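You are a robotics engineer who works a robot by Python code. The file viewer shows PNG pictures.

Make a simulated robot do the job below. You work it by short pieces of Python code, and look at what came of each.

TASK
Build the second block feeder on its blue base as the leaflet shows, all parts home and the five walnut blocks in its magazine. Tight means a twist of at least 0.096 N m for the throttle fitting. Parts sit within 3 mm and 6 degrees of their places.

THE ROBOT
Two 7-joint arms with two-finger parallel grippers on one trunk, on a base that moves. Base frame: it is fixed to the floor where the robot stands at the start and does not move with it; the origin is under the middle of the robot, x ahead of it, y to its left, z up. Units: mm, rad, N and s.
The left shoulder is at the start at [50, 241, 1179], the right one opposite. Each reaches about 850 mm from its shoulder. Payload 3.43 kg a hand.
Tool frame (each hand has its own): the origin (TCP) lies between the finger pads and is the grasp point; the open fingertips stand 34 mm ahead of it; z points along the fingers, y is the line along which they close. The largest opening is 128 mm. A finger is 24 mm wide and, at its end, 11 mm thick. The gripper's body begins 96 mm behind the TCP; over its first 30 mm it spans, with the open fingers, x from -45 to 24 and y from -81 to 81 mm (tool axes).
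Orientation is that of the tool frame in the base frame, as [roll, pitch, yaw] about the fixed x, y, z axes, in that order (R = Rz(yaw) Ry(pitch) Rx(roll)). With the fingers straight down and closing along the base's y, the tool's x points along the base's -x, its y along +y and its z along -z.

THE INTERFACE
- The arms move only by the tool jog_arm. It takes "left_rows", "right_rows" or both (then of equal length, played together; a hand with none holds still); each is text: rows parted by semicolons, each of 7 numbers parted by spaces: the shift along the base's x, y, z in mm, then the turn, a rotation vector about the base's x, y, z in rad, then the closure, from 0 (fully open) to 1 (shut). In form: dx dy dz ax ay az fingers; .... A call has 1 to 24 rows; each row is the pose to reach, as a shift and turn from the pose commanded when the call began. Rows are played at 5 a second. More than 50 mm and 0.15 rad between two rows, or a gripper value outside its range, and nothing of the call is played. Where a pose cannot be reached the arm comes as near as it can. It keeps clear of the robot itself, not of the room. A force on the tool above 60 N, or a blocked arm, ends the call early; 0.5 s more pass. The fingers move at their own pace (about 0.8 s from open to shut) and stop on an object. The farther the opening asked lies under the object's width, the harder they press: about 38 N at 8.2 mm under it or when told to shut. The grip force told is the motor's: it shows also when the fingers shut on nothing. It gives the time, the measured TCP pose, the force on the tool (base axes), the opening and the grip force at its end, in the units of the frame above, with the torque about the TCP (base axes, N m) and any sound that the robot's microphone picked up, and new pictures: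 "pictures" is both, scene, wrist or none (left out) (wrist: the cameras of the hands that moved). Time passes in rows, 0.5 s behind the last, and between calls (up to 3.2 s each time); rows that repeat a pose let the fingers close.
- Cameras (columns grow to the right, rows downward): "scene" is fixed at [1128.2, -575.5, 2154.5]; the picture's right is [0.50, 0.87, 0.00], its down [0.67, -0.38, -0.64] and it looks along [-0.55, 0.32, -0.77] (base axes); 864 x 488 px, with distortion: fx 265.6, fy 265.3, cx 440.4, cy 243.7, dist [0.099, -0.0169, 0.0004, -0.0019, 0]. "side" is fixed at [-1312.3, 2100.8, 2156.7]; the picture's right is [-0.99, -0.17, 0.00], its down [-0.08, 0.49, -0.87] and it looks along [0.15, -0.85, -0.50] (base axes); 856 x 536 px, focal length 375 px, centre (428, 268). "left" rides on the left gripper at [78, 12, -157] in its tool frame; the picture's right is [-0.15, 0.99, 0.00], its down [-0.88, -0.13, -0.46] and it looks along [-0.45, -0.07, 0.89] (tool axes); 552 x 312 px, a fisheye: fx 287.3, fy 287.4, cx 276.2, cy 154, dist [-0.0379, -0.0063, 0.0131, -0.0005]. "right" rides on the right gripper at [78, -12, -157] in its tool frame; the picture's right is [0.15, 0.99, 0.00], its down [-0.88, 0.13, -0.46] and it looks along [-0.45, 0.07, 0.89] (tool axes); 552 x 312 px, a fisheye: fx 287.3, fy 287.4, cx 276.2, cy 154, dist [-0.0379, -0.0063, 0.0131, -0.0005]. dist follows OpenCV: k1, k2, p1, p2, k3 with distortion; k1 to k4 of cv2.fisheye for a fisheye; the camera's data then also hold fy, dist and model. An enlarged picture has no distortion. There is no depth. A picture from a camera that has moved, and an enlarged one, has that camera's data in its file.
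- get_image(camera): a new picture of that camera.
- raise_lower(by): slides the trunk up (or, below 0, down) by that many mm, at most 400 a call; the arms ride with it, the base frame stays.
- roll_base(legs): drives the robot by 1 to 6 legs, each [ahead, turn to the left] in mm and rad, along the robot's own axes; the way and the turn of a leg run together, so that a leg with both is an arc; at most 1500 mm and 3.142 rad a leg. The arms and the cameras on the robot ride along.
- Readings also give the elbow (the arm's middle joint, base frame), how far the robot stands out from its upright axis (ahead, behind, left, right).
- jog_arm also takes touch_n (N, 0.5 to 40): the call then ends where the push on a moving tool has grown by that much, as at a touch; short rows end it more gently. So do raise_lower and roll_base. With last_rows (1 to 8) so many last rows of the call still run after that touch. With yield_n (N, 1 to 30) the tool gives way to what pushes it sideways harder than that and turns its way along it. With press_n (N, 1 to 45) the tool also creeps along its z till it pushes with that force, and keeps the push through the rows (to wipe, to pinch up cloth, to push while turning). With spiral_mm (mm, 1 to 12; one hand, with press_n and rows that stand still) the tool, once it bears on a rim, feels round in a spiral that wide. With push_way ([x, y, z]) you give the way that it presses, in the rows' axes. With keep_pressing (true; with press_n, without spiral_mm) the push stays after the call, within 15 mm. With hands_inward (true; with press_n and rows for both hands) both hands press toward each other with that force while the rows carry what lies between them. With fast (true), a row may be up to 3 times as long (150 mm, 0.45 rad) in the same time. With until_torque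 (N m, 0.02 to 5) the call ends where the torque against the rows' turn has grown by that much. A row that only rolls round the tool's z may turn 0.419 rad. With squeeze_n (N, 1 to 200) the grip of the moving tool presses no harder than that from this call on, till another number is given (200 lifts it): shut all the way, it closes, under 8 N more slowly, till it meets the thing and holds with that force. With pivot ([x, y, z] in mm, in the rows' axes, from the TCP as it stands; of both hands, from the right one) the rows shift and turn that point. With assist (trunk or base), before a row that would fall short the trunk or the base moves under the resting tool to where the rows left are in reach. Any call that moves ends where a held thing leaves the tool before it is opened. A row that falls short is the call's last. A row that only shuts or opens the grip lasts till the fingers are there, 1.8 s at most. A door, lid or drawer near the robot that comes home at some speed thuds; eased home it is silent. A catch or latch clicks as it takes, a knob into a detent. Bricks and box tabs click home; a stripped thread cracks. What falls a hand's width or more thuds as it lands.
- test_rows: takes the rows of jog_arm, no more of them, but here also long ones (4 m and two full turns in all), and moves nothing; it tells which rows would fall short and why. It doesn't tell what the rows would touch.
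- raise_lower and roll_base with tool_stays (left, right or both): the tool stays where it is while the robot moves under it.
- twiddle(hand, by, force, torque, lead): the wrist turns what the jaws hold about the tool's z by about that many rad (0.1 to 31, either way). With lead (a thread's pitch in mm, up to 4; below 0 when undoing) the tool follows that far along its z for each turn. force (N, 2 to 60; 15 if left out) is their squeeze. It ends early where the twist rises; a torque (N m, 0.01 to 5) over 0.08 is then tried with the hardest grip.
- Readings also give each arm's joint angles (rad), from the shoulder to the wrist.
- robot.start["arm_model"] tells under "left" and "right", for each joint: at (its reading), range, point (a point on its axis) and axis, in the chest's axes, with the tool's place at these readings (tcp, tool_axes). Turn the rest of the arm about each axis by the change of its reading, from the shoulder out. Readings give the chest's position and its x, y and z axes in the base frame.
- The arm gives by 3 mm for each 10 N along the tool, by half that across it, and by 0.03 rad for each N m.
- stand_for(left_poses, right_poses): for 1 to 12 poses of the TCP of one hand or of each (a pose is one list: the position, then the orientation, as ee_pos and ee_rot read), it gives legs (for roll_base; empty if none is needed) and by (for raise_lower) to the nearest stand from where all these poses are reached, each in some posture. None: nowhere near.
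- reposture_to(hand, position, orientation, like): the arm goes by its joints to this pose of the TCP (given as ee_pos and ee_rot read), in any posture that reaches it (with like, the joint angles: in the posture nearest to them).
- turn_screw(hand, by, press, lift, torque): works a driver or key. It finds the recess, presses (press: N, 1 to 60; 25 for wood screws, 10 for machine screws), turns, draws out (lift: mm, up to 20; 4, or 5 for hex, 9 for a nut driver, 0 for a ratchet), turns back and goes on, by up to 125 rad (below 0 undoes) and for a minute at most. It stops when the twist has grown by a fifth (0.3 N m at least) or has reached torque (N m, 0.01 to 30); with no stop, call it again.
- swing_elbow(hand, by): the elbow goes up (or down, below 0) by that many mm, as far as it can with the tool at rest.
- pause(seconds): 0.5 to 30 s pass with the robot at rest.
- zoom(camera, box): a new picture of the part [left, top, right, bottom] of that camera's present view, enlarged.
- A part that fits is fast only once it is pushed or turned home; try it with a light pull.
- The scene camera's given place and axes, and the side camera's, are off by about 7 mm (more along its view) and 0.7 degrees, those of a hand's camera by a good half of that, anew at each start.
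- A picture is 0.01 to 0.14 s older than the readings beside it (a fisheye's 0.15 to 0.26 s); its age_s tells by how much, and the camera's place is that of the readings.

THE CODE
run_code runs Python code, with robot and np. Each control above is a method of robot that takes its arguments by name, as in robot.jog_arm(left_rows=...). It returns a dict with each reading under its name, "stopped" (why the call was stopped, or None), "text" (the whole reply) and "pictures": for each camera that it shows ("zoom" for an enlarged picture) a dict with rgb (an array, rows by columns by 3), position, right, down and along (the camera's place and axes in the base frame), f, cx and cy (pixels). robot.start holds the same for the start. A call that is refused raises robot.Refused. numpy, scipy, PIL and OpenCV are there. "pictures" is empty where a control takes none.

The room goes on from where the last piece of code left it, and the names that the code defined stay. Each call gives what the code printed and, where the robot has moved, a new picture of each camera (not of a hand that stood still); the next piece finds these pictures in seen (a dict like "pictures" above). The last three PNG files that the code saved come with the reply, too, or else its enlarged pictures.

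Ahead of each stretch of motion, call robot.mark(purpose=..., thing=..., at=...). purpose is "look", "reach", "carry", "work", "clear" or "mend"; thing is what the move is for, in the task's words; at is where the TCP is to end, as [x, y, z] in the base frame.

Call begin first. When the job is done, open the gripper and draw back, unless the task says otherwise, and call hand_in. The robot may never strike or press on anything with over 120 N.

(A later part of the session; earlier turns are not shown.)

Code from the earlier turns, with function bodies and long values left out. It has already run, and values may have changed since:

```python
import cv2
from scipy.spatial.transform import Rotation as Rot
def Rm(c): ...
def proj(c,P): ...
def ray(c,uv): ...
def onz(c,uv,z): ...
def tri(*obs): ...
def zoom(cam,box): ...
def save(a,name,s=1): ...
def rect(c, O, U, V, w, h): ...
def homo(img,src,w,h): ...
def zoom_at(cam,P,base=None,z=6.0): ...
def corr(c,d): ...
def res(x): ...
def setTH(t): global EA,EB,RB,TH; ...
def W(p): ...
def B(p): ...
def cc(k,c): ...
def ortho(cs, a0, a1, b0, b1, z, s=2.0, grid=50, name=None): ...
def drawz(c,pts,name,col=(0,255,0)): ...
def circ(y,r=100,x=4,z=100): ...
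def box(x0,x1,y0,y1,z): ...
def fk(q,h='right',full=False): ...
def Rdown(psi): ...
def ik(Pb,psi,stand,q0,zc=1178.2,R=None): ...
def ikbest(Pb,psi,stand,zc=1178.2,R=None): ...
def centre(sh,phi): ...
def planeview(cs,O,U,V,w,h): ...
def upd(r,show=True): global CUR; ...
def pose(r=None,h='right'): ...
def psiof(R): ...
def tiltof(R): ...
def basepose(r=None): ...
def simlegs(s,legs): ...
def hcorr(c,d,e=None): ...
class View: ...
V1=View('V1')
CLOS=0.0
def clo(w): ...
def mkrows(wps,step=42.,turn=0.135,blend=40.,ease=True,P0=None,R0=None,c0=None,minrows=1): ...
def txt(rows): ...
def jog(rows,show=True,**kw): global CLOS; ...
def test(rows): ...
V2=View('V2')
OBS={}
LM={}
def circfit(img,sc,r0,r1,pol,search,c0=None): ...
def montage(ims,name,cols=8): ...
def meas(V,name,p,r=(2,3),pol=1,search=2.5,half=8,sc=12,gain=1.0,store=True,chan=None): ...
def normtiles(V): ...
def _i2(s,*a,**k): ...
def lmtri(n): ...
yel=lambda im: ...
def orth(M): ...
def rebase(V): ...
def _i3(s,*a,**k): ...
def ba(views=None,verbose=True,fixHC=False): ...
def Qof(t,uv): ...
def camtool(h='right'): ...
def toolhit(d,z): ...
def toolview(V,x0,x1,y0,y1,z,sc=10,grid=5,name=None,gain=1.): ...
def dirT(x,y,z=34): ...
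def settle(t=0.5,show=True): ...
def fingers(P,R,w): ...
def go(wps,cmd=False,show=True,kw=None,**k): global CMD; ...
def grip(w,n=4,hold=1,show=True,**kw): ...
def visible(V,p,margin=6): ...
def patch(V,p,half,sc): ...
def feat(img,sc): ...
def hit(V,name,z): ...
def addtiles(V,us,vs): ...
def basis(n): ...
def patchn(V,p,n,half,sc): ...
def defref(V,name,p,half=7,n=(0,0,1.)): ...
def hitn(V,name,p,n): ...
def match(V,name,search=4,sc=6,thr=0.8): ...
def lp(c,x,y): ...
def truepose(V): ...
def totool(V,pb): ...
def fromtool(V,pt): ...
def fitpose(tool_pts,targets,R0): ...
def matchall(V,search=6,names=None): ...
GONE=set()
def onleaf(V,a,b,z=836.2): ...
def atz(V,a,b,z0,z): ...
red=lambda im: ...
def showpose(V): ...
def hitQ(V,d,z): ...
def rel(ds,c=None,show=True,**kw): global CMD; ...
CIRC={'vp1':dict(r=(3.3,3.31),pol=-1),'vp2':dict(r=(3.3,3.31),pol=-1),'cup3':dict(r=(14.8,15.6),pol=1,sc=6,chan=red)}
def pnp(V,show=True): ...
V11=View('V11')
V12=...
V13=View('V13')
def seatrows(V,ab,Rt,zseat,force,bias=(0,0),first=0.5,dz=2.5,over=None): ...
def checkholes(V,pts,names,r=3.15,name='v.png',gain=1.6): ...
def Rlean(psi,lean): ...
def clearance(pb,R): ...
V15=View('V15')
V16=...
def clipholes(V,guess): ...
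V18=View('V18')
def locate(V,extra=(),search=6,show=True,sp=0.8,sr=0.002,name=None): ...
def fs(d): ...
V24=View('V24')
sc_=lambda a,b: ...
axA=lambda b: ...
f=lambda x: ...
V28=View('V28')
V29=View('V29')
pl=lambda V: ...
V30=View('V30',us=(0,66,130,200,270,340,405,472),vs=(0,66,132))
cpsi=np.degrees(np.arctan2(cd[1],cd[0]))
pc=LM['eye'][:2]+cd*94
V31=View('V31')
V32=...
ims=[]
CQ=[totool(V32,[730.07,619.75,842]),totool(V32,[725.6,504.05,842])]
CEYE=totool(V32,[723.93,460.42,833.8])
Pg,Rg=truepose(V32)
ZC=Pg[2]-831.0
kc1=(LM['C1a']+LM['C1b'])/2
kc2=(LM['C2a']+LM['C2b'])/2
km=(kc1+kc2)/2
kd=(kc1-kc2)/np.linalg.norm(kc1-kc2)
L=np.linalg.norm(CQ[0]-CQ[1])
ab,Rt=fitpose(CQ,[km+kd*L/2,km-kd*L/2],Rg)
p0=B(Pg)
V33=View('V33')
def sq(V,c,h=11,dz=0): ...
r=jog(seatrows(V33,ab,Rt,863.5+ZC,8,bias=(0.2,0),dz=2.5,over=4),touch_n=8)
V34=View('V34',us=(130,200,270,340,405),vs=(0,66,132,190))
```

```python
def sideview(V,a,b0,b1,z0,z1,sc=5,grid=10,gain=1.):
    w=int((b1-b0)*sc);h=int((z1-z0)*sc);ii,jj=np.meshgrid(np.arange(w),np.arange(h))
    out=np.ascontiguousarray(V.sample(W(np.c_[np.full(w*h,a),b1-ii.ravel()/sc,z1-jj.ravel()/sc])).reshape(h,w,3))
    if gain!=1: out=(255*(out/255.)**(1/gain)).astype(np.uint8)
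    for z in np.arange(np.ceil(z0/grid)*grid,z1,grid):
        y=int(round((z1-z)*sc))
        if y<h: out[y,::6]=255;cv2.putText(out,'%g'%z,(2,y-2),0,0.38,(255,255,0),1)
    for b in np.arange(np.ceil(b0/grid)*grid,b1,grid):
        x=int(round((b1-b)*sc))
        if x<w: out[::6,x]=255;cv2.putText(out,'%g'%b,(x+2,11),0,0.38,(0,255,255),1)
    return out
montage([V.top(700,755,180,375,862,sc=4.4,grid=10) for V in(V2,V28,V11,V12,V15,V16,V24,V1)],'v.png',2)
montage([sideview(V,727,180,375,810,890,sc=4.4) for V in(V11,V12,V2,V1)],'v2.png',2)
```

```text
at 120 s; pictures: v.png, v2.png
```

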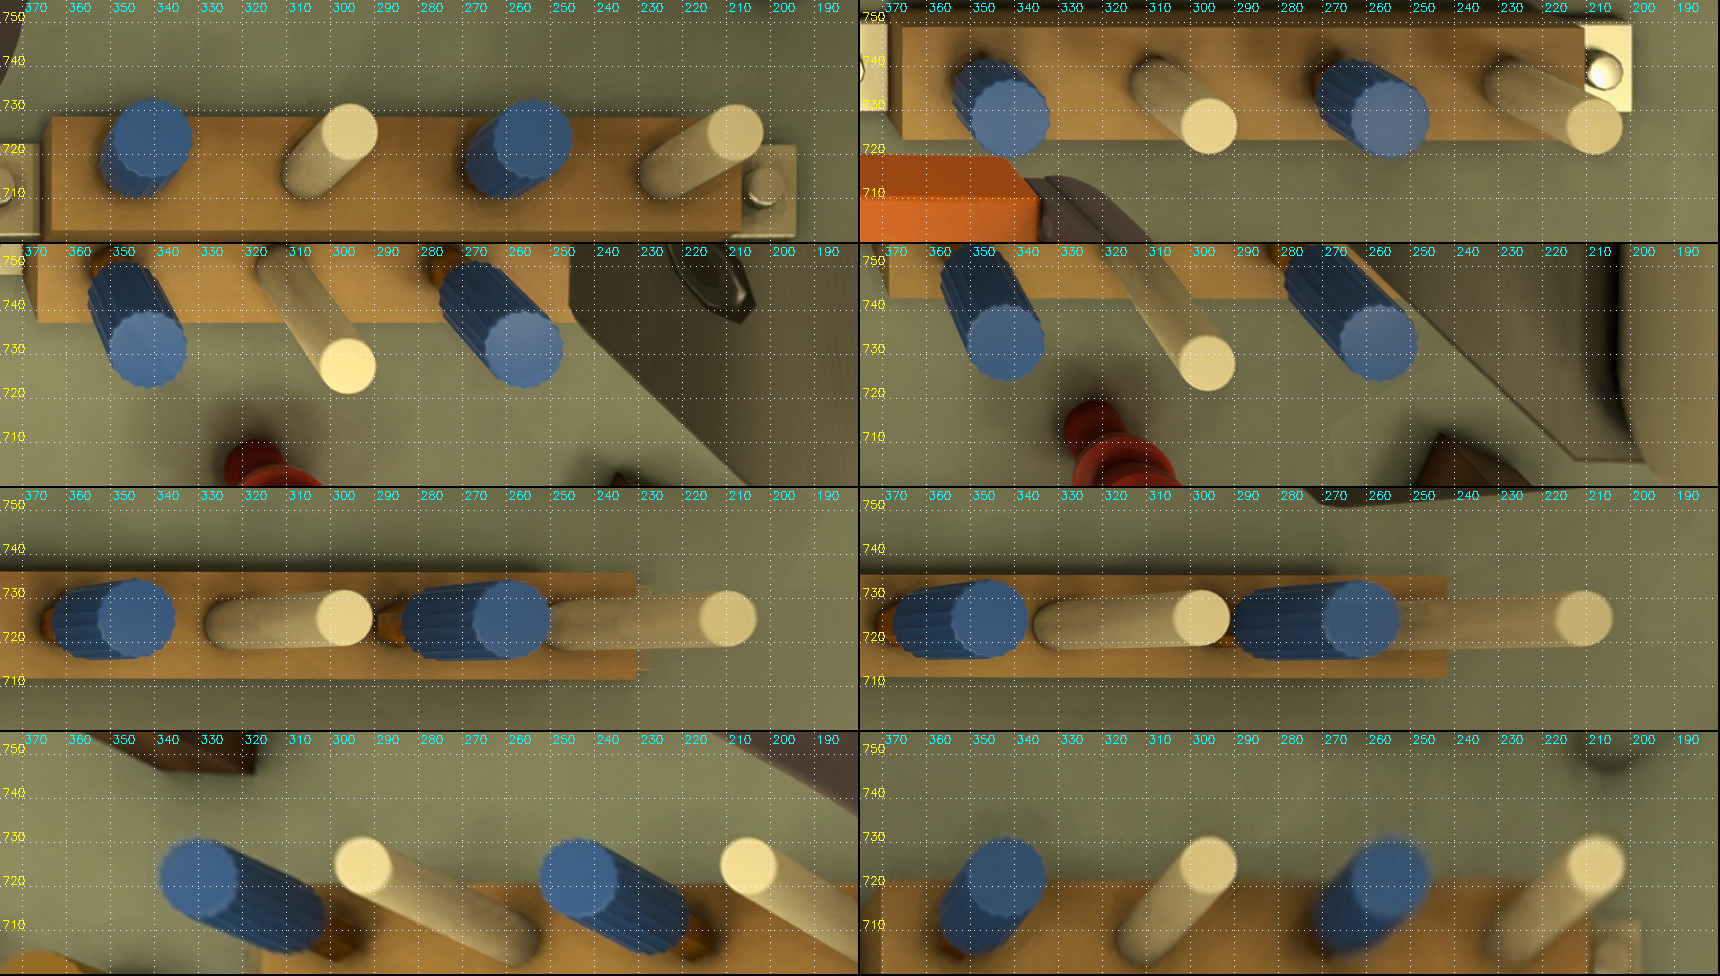

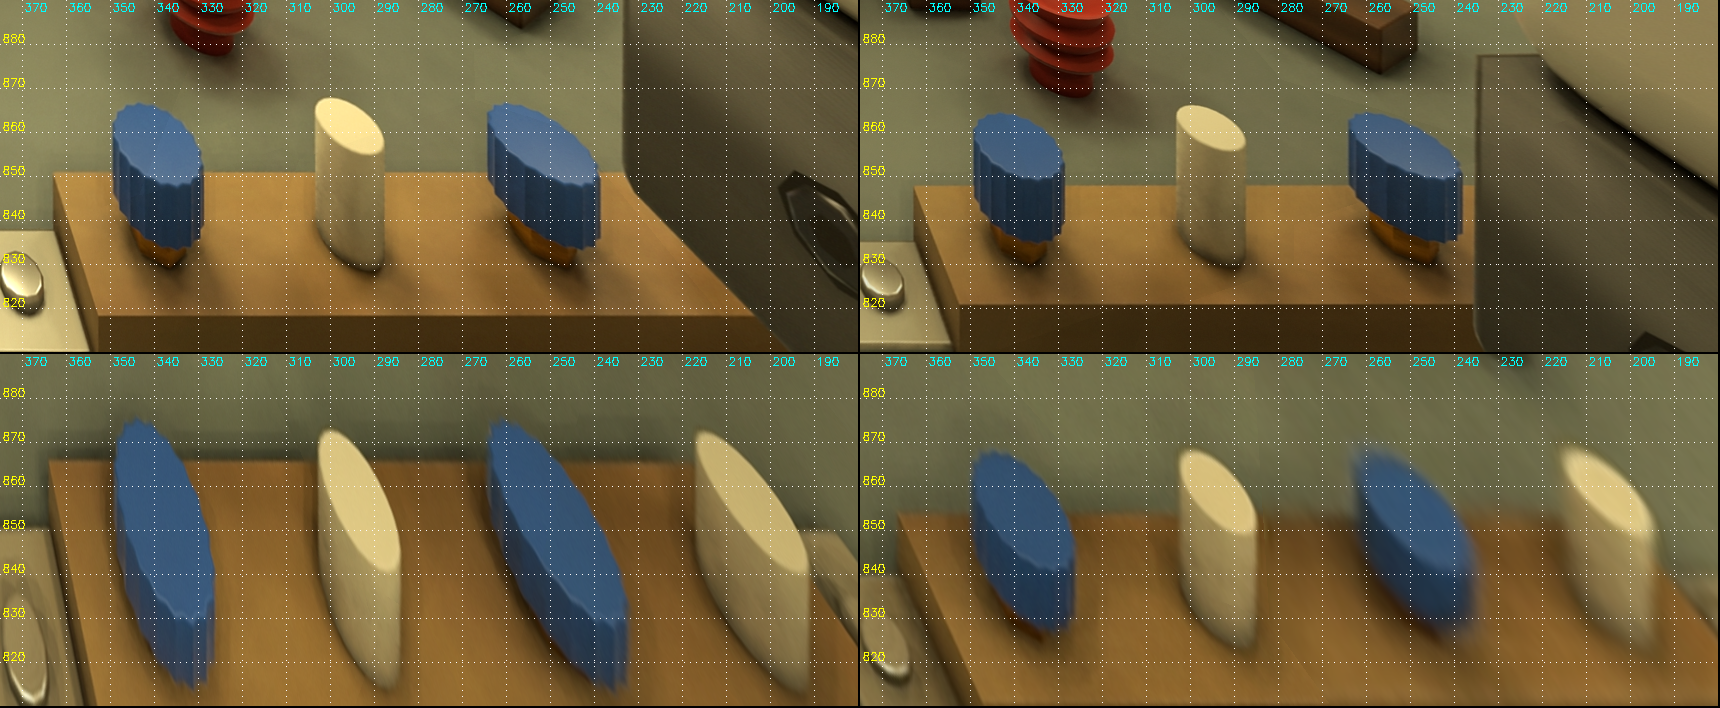

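```python
blue=lambda im: np.clip(40+2*im[...,2]-im[...,0],0,255)
FIT=dict(r=(8.2,9.0),pol=1,sc=10,chan=blue);SIL=dict(r=(6.0,6.6),pol=1,sc=12)
ims=[]
for n,p,K in(('f1',(726,338.3,856),FIT),('f2',(726,250.5,856),FIT),('s1',(725.7,294.5,861),SIL),('s2',(725.7,206.8,861),SIL)):
    for V in(V2,V28,V11,V12,V15,V24):
        if (V.name,n) in[('V11','s2'),('V12','s2')]: continue
        ims.append(meas(V,n,p,search=2.5,**K)[1])
    LM[n]=lmtri(n);CIRC[n]=K;print(n,LM[n])
montage(ims,'v2.png',6)
CMD=truepose(V34);p0=B(CMD[0]);f1=LM['f1']
robot.mark(purpose='clear',thing='air cylinder',at=list(W([p0[0],p0[1],935])))
grip(28,n=1,hold=0,show=False)
robot.mark(purpose='reach',thing='first blue throttle fitting',at=list(W([f1[0],f1[1],875.5])))
go([((p0[0],p0[1],945),None,28),((720,440,960),160,30),((f1[0],f1[1],935),180,30),((f1[0],f1[1],897),180,30)],cmd=True,blend=[25,60,18])
settle()
V35=View('V35');locate(V35,['nut','nut2','f1','s1','f2','s2','spc'],name='lm.png')
```

```text
f1 [725.781 338.79  856.52 ]
f2 [725.579 250.787 856.496]
s1 [725.822 294.888 860.388]
s2 [725.62  206.909 860.409]
t=124.6 stop=None TCP(b)=[724.79 339.24 897.9 ] psi=179.90 tilt=[0.29 0.38] F(b)=[0.5 0.2 0. ] T(b)=[ 0.    0.   -0.01] w=29.9 g=0.0
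   q [ 1.28  1.98 -1.54  2.32 -1.65  1.31 -2.  ] elbow [ 584.   82. 1212.] chest [ 242.9  495.3 1178.6]
   > right joints allow a turn about the tool's z of: [4.887, -0.873]
t=125.1 stop=None TCP(b)=[724.79 339.24 898.2 ] psi=179.90 tilt=[0.29 0.38] F(b)=[ 0.3  0.1 -0.5] T(b)=[ 0.    0.03 -0.03] w=29.9 g=0.1
   q [ 1.28  1.98 -1.54  2.33 -1.65  1.31 -2.  ] elbow [ 584.   82. 1212.] chest [ 243.   495.1 1178.5]
  res {'tE': 0.16, 'tD': 0.17, 's9': 0.07, 's4x': 0.08, 'sc': 0.09, 'sd': 0.06, 'fa': 0.07, 'fd': 0.05, 'fg': 0.08, 'fh': 0.12, 'fi': 0.11, 'nut': 0.05, 'nut2': 0.11, 'f1': 0.24, 's1': 0.09, 'f2': 0.15, 's2': 0.08, 'spc': 0.08}
V35 true [724.709 339.94  897.888] psi 179.96 tilt [0.332 0.386] read [724.785 339.239 898.2  ]
at 125 s; pictures: scene, right, side, v2.png
```

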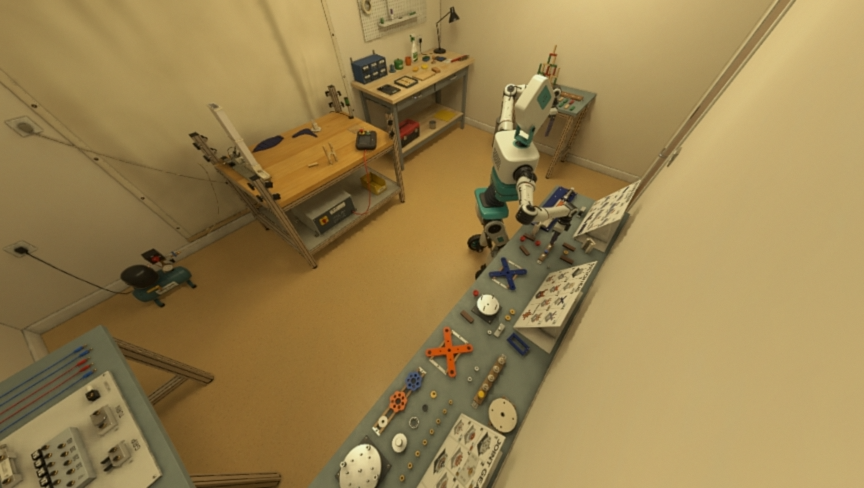

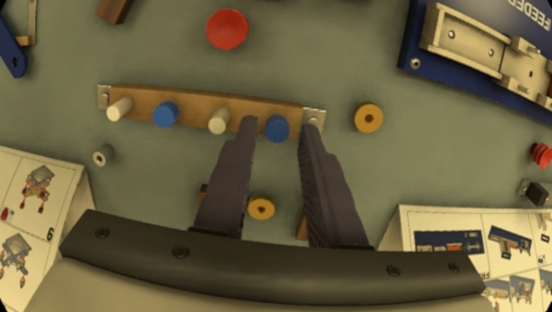

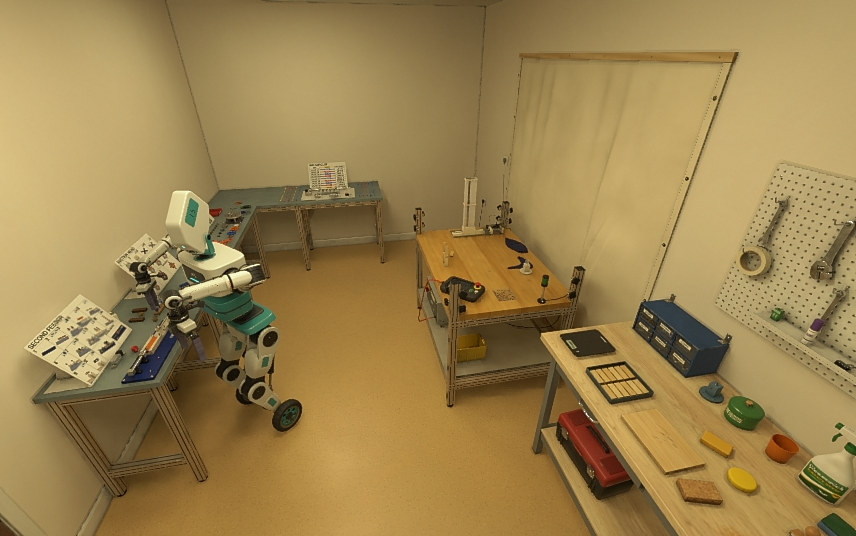

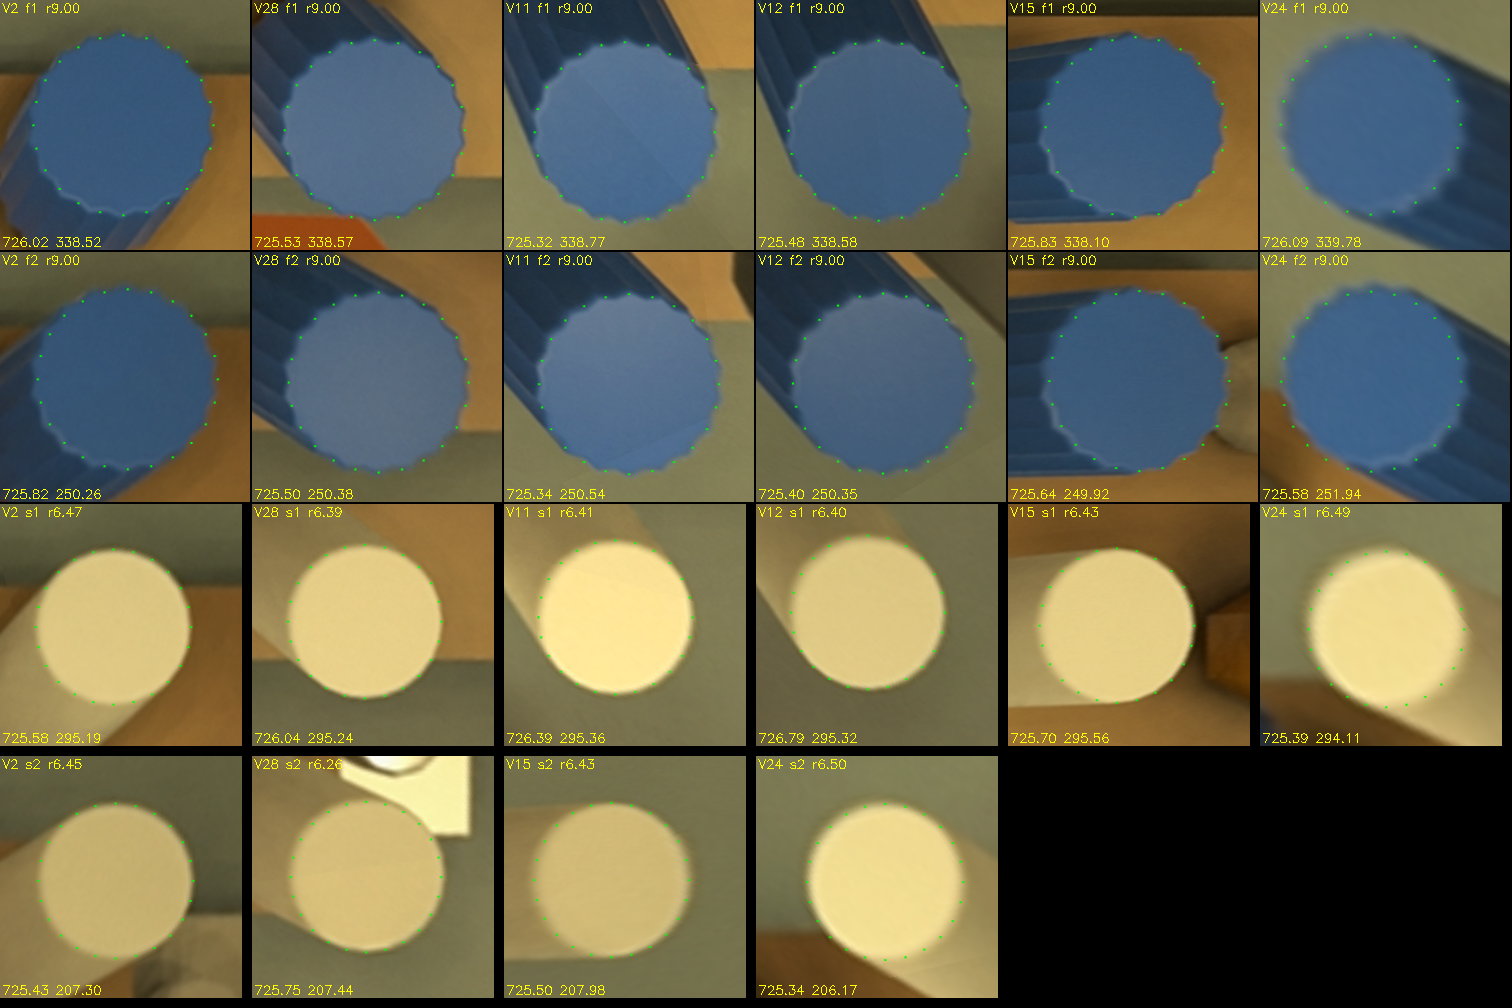

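```python
FIT['r']=(8.7,9.3);CMD=truepose(V35)
r=go([((f1[0],f1[1],875.5),180,30)],cmd=True,step=10,kw=dict(touch_n=4))
if not r['stopped']:
    grip(6,n=2,hold=2);GONE.add('f1')
    V36=View('V36');locate(V36,['nut','nut2','s1','f2','s2','spc'])
    q,im=meas(V36,'F',f1,search=2,store=False,**{**FIT,'sc':20});FQ=totool(V36,q);print(q,FQ)
    montage([im,V36.top(705,745,318,358,856.5,sc=12,grid=5)],'v.png')
```

```text
t=126.6 stop=None TCP(b)=[726.54 339.64 873.4 ] psi=179.96 tilt=[ 0.11 -0.09] F(b)=[-0.2  0.1  0. ] T(b)=[ 0.02 -0.02  0.01] w=29.9 g=0.0
   q [ 1.24  1.95 -1.6   2.3  -1.71  1.24 -1.98] elbow [ 592.   85. 1208.] chest [ 243.   495.1 1178.5]
   > right joints allow a turn about the tool's z of: [4.887, -1.047]
t=128.1 stop=None TCP(b)=[726.41 339.58 873.4 ] psi=179.96 tilt=[ 0.11 -0.09] F(b)=[-0.5  0.5 -0.2] T(b)=[ 0.01 -0.    0.03] w=17.4 g=37.9
   q [ 1.25  1.95 -1.6   2.3  -1.71  1.24 -1.98] elbow [ 592.   85. 1208.] chest [ 243.   495.1 1178.5]
   > right joints allow a turn about the tool's z of: [4.887, -1.047]
  dropped nut2 0.63
  res {'sc': 0.07, 'sd': 0.07, 'fg': 0.02, 'fh': 0.05, 'nut': 0.05, 's1': 0.02, 'f2': 0.11, 's2': 0.09, 'spc': 0.08}
V36 true [726.107 338.442 874.229] psi 179.92 tilt [ 0.177 -0.102] read [726.413 339.585 873.4  ]
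[725.871 338.137 856.52 ] [ 0.29  -0.274 17.708]
at 128 s; pictures: scene, right, side, v.png
```

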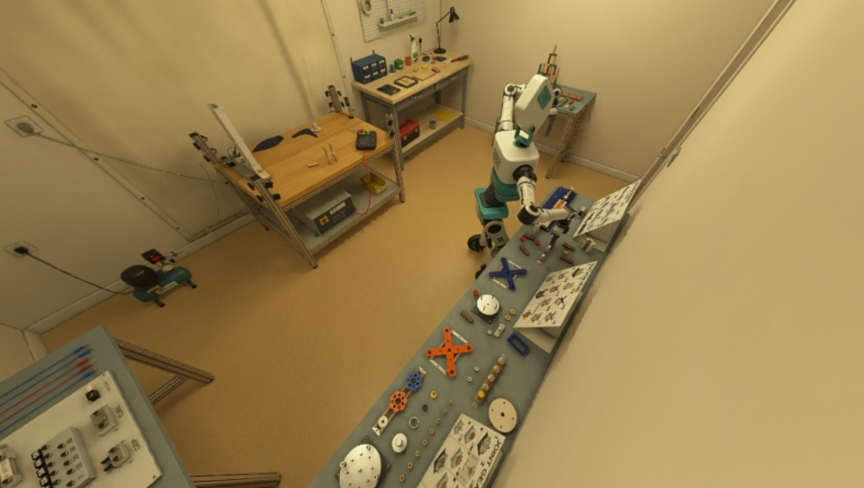

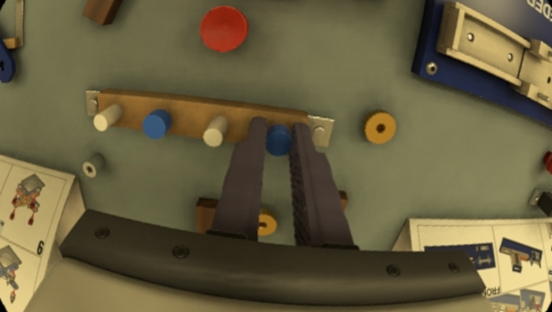

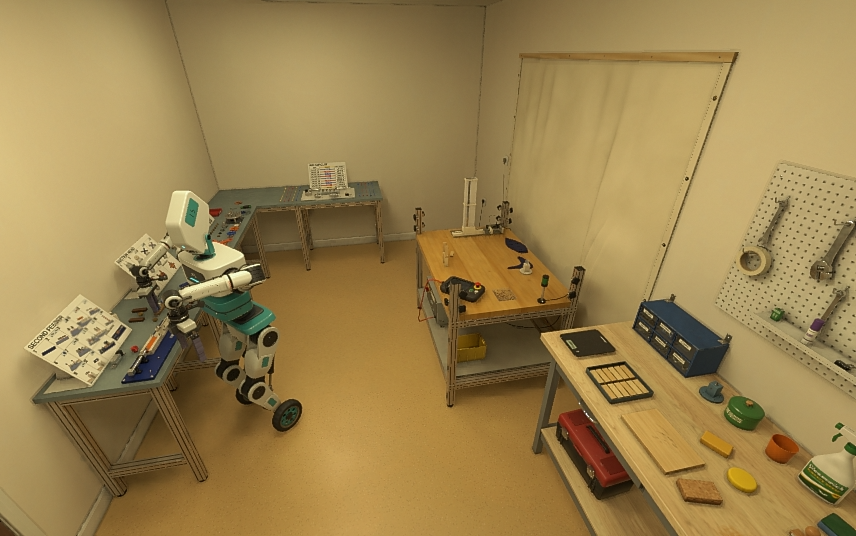

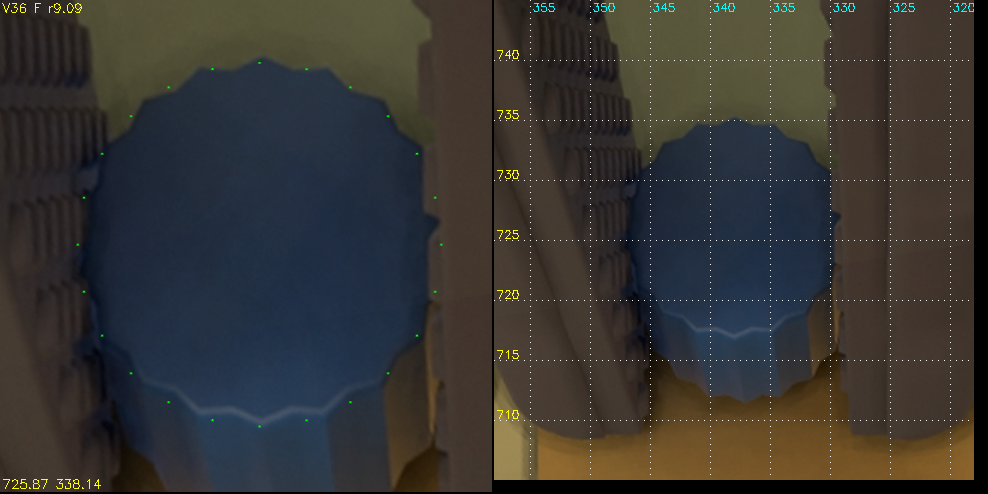

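```python
Pg,Rg=truepose(V36);CMD=(Pg,Rg);p0=B(Pg)
PORT=[np.array([621.7,885.95,874.7]),np.array([621.5,770.15,874.5])]
def Rz(d): return Rot.from_euler('z',d,degrees=True).as_matrix()
Rt=Rz(72)@Rg;ab=PORT[0][:2]-B(Rt@FQ)[:2]
robot.mark(purpose='carry',thing='first throttle fitting to the rear port of the cylinder',at=list(W([*ab,922])))
wp=[((p0[0],p0[1],885),None,None),((p0[0],p0[1],905),None,None),((715,400,965),Rz(8)@Rg,None),((ab[0]+3,ab[1]-15,968),Rt,None),((*ab,929),Rt,None)]
test(mkrows(wp,blend=[2,10,50,22],step=40))
go(wp,cmd=True,blend=[2,10,50,22],step=40)
settle()
V37=View('V37');locate(V37,['Va','Vb','vp1','vp2','cup3','m1','m3'])
q,im=meas(V37,'F',fromtool(V37,FQ),search=2,store=False,**{**FIT,'sc':20});print(totool(V37,q),fromtool(V37,FQ))
montage([im,V37.top(600,645,862,908,874.6,sc=14,grid=5)],'v.png')
A1=cc('side',zoom_at('side',pose()[0]-[0,0,40]));save(A1['rgb'][168:368,278:578],'a1.png',4)
```

```text
18 every row is in reach
t=132.1 stop=None TCP(b)=[622.46 887.5  929.8 ] psi=-107.85 tilt=[0.28 0.21] F(b)=[-0.4 -0.7  0.3] T(b)=[-0.02 -0.02  0.  ] w=17.4 g=38.3
   q [ 1.48  0.02 -1.45  1.01 -1.71  1.62 -2.64] elbow [ 661.  587. 1155.] chest [ 243.3  495.8 1177. ]
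   > right joints allow a turn about the tool's z of: [5.76, -0.349]
t=132.6 stop=None TCP(b)=[622.5  887.05 929.8 ] psi=-108.02 tilt=[0.3  0.26] F(b)=[-0.5 -0.2 -0.6] T(b)=[ 0.02 -0.03 -0.01] w=17.4 g=37.8
   q [ 1.48  0.03 -1.45  1.01 -1.71  1.62 -2.64] elbow [ 660.  589. 1154.] chest [ 243.3  495.8 1177. ]
  res {'Vb': 0.06, 'vp1': 0.04}
V37 true [621.982 886.836 929.54 ] psi -107.93 tilt [0.286 0.259] read [622.505 887.052 929.8  ]
[ 0.206 -0.45  17.709] [622.241 886.556 911.831]
at 133 s; pictures: scene, right, side, v.png, a1.png
```

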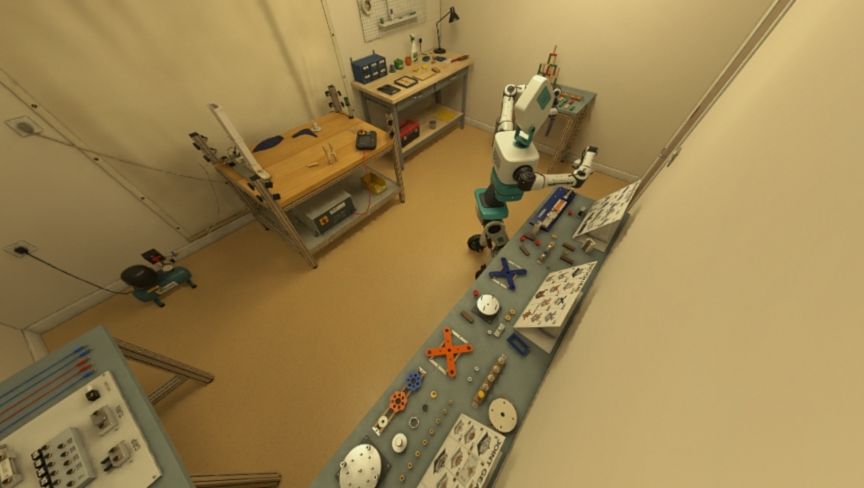

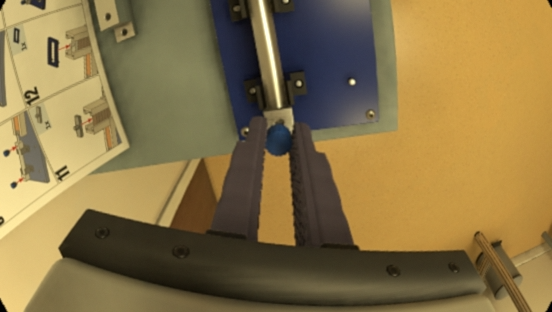

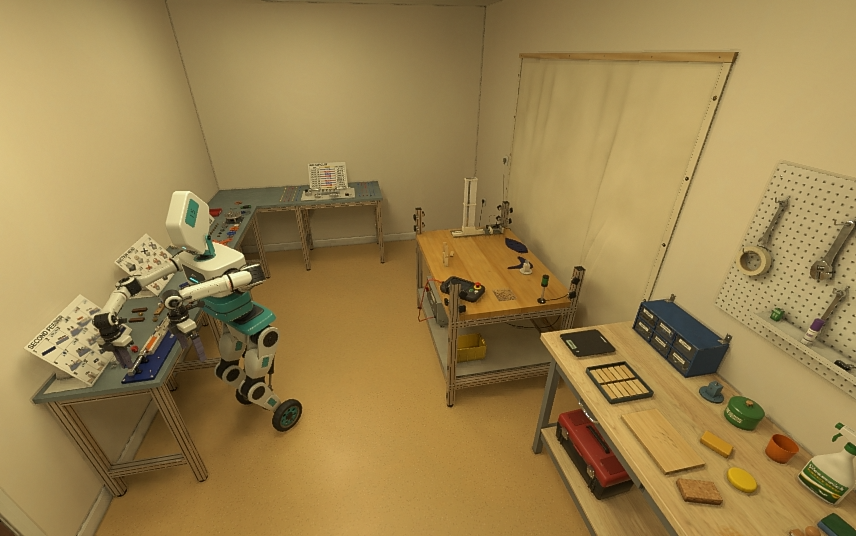

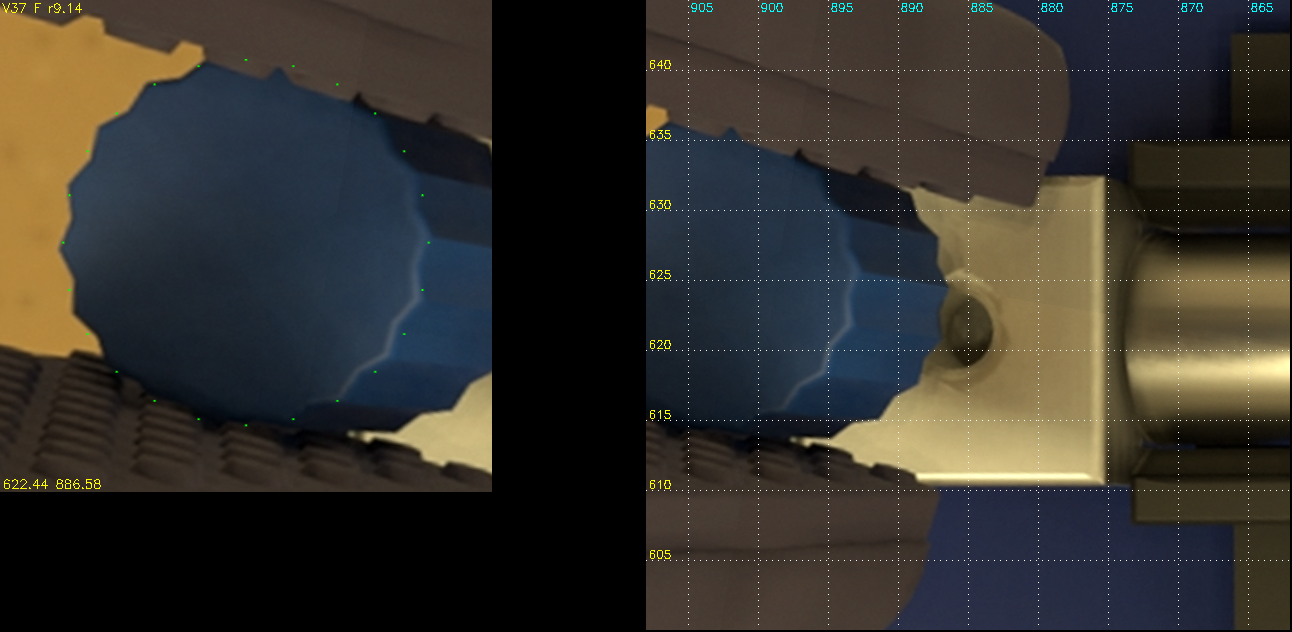

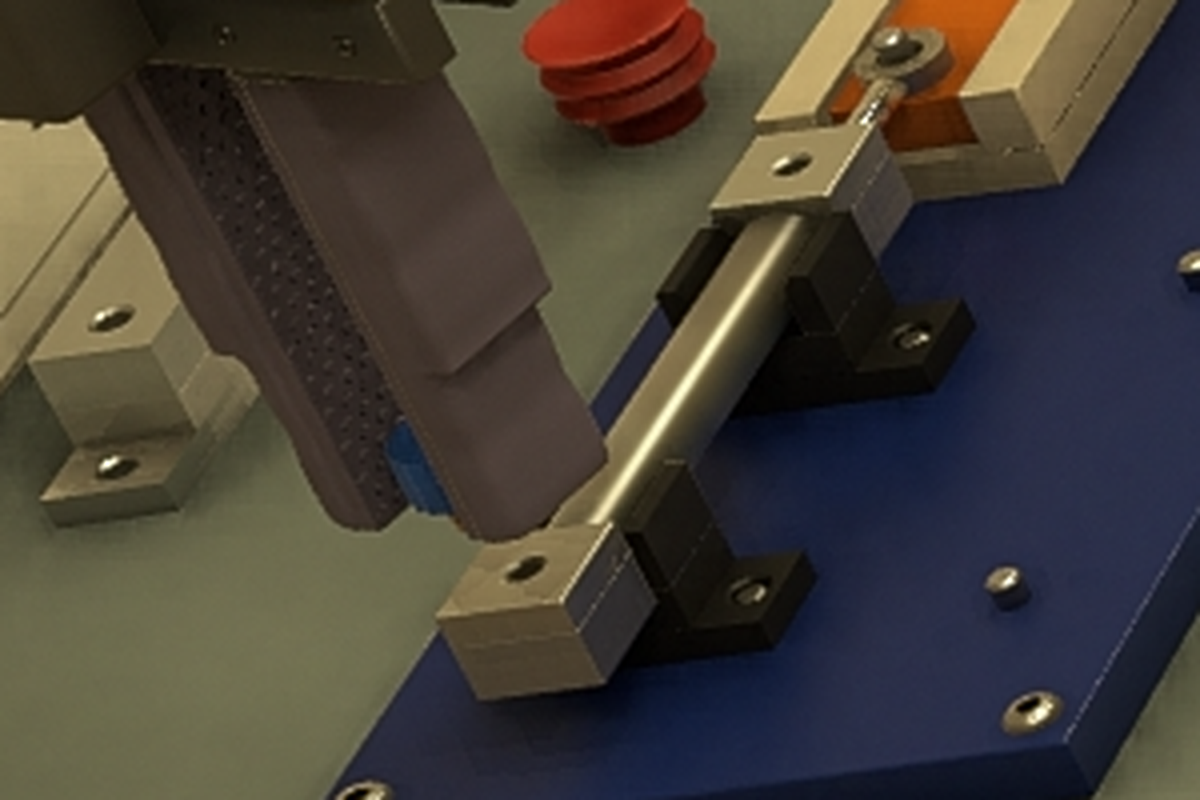

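```python
PORT[0]=np.array([621.45,886.15,874.6]);FQ=(FQ+totool(V37,q))/2
Rt=Rdown(-108);ab=PORT[0][:2]-B(Rt@FQ)[:2]
r=jog(seatrows(V37,ab,Rt,914,3,dz=1.5,over=2),touch_n=3)
V38=View('V38',us=(66,130,200,270,340),vs=(0,66,132))
def locate2(V,extra,**k): locate(V,extra,**k)
for n in('C1a','C1b','C2a','C2b'):
    LM[n+'t']=LM[n]+[0,0,1.0];CIRC[n+'t']=dict(r=(1.8,2.2),pol=1,search=2)
locate(V38,['Vb','vp1','vp2','C1at','C1bt'],name='lm.png')
q,im=meas(V38,'F',fromtool(V38,FQ),search=2,store=False,**{**FIT,'sc':20});print(totool(V38,q),fromtool(V38,FQ))
montage([im,V38.top(600,645,862,908,874.6,sc=14,grid=5)],'v.png')
```

```text
correct [-0.8  -0.34] turn [-0.26  0.29 -0.07] to go 15.5
t=135.1 stop=stopped in row 10 (right hand): the force on the tool changed by as much as was asked; the commanded pose now lies on the row's line, as far along as the tool got TCP(b)=[621.36 885.45 916.4 ] psi=-107.85 tilt=[-0.12 -0.08] F(b)=[-0.   1.9  0.3] T(b)=[ 0.01 -0.    0.03] w=17.4 g=38.3
   q [ 1.47  0.02 -1.46  1.   -1.71  1.61 -2.64] elbow [ 658.  589. 1145.] chest [ 243.2  495.9 1177. ]
   > right joints allow a turn about the tool's z of: [5.76, -0.349]
   > stopped in row 10 (right hand): the force on the tool changed by as much as was asked; the commanded pose now lies on the row's line, as far along as the tool got
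  res {'fh': 0.03, 'Vb': 0.2, 'vp1': 0.04, 'C1at': 0.05, 'C1bt': 0.13}
V38 true [621.274 886.292 917.505] psi -107.91 tilt [-0.133 -0.088] read [621.364 885.453 916.4  ]
[ 0.178 -0.489 17.708] [621.501 885.918 899.797]
at 135 s; pictures: scene, right, side, lm.png, v.png
```

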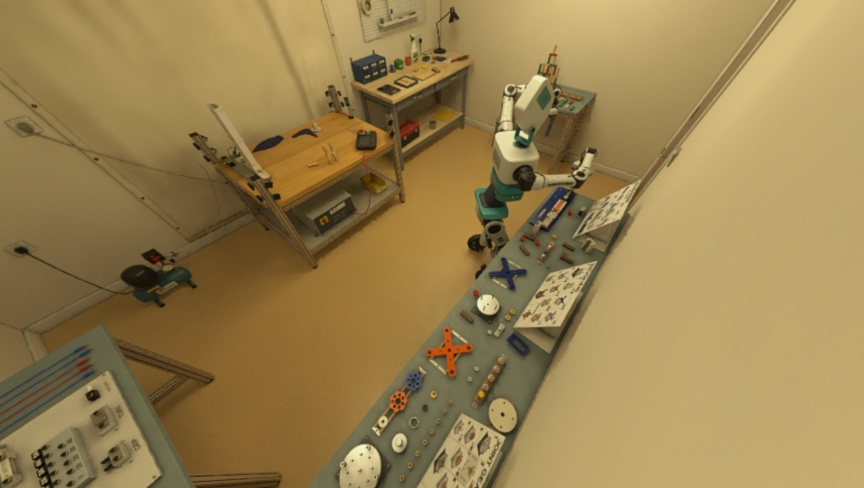

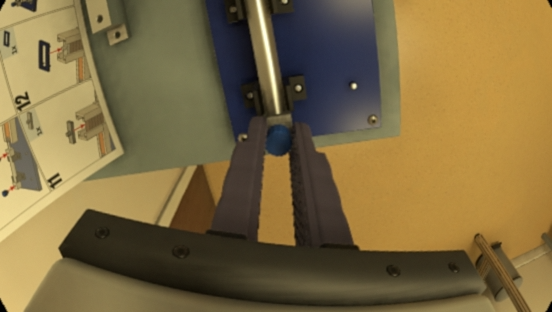

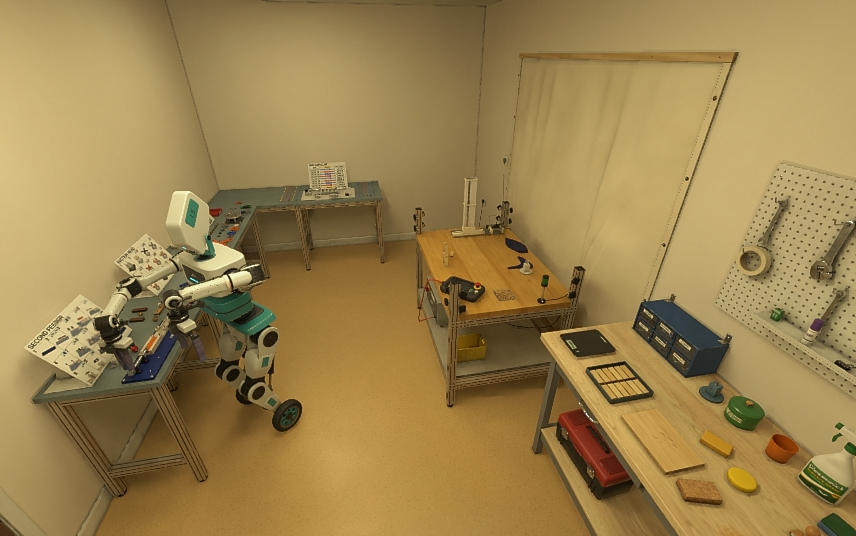

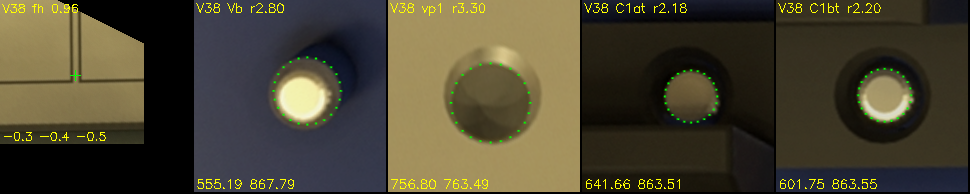

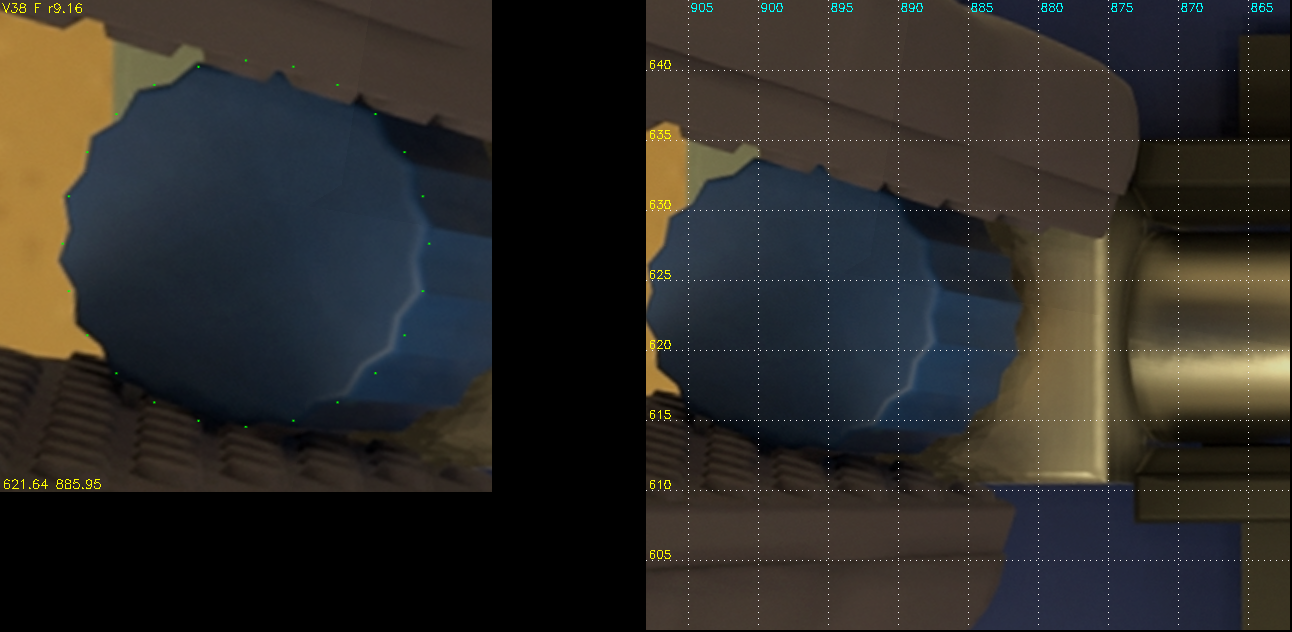

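```python
robot.mark(purpose='work',thing='screw the first throttle fitting in',at=list(W([621.45,886.15,914])))
def rollrows(total,n):
    w=np.ones(n);w[0]=.5;w[-1]=.5;s=np.cumsum(w)/w.sum()*total
    return [[0,0,0,0,0,-t,CLOS] for t in s]
r=jog(rollrows(5.3,14),press_n=4,until_torque=0.12)
V39=View('V39',us=(66,130,200,270,340,405),vs=(0,66,132,190));locate(V39,['Va','Vb','vp1','vp2','C1at','C1bt'])
q,im=meas(V39,'F',fromtool(V39,FQ),search=2,store=False,**{**FIT,'sc':20});print(totool(V39,q),fromtool(V39,FQ))
montage([im,V39.top(600,645,862,908,874.6,sc=14,grid=5)],'v.png')
```

```text
t=138.9 stop=None TCP(b)=[621.82 886.67 916.2 ] psi=-51.81 tilt=[ 0.06 -0.02] F(b)=[-1.6  1.   4.1] T(b)=[-0.05  0.02  0.02] w=17.4 g=37.7
   q [ 1.36  0.   -1.26  1.   -1.92  1.71  2.63] elbow [ 650.  585. 1118.] chest [ 243.   495.9 1177. ]
   > right joints allow a turn about the tool's z of: [0.349, -5.585]
  dropped C1bt 2.06
  res {'Va': 0.02, 'Vb': 0.12, 'C1at': 0.08}
V39 true [621.248 885.87  917.207] psi -51.79 tilt [ 0.019 -0.054] read [621.824 886.668 916.2  ]
[ 0.007 -0.478 17.708] [621.692 885.882 899.499]
at 139 s; pictures: scene, right, side, v.png
```

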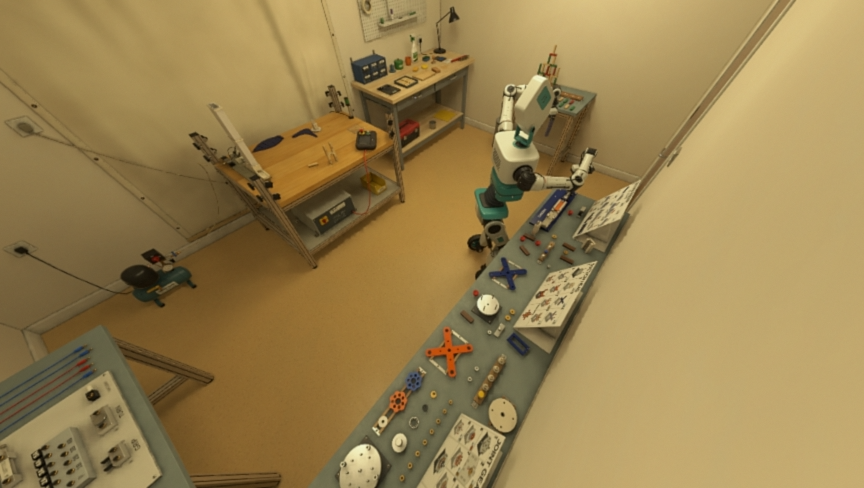

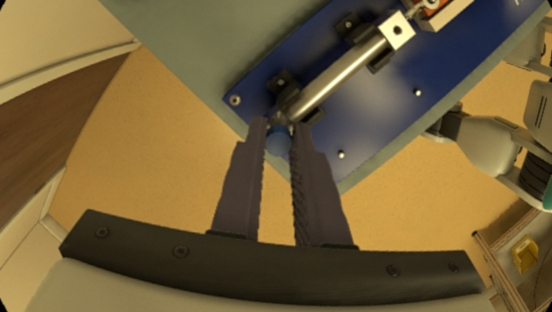

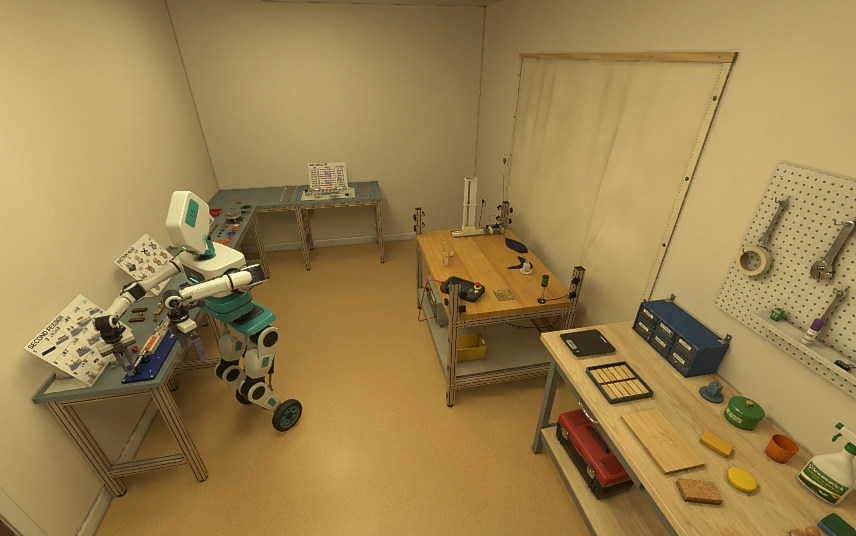

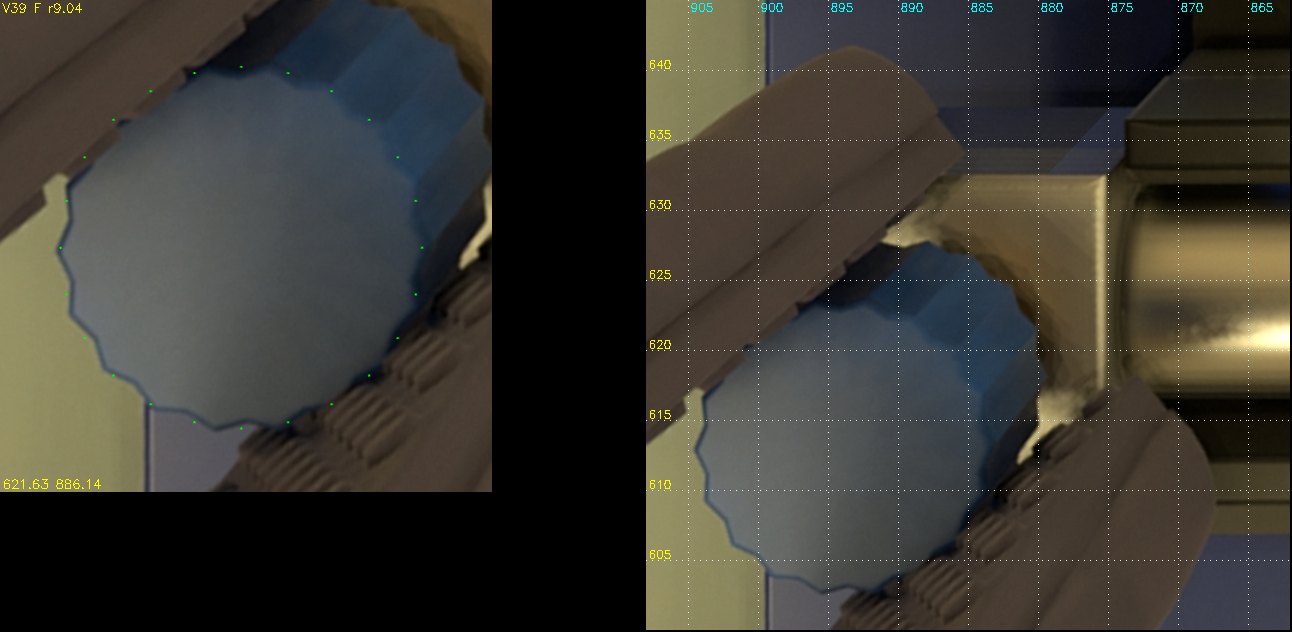

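```python
r=upd(robot.twiddle(hand='right',by=31,force=15,torque=0.13,lead=0.8))
print(r['text'])
```

```text
t=203.9 stop=None TCP(b)=[621.59 886.33 914.2 ] psi=-52.33 tilt=[-0.04  0.76] F(b)=[-0.7 -0.2  0.1] T(b)=[-0.03  0.03  0.01] w=29.0 g=0.0
   q [ 1.49  0.04 -1.52  1.03 -1.66  1.56  2.69] elbow [ 662.  587. 1151.] chest [ 243.3  495.8 1177. ]
   > fingers rolled: 18.85
   > strokes: 7
clock: 203.9
left_ee_pos: [-175.2, 1098.9, 1121.3]
left_ee_rot: [-3.139, -0.002, -1.992]
left_contact_force: [-0.4, -0.4, 0.2]
left_mean force: [-0.12, 0.0, -0.16]
left_torque: [-0.02, 0.01, -0.01]
left_width: 127.9
left_grip_force: 0.0
left_joint angles: [-0.281, 2.14, 0.41, 1.646, 2.119, -1.6, 0.281]
left_elbow: [-354.9, 858.8, 1338.0]
right_ee_pos: [267.1, 1049.1, 914.2]
right_ee_rot: [-3.134, 0.011, -0.551]
right_contact_force: [-0.6, -0.4, 0.1]
right_mean force: [-0.07, 0.07, 0.14]
right_torque: [-0.04, 0.02, 0.01]
right_width: 29.0
right_grip_force: 0.0
right_joint angles: [1.491, 0.04, -1.524, 1.026, -1.663, 1.555, 2.686]
right_elbow: [410.7, 783.0, 1151.4]
trunk travel left (down, up): [-348.0, 53.0]
robot x, y, heading: [54.0, 548.3, 1.15]
stands out: [611.0, 280.0, 567.0, 297.0]
chest position: [51.8, 549.9, 1177.0]
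chest axes: [[0.4087, 0.9127, 0.0], [-0.9127, 0.4087, 0.0], [0.0, 0.0, 1.0]]
fingers rolled: 18.85
strokes: 7
at 204 s; pictures: scene, right, side
```

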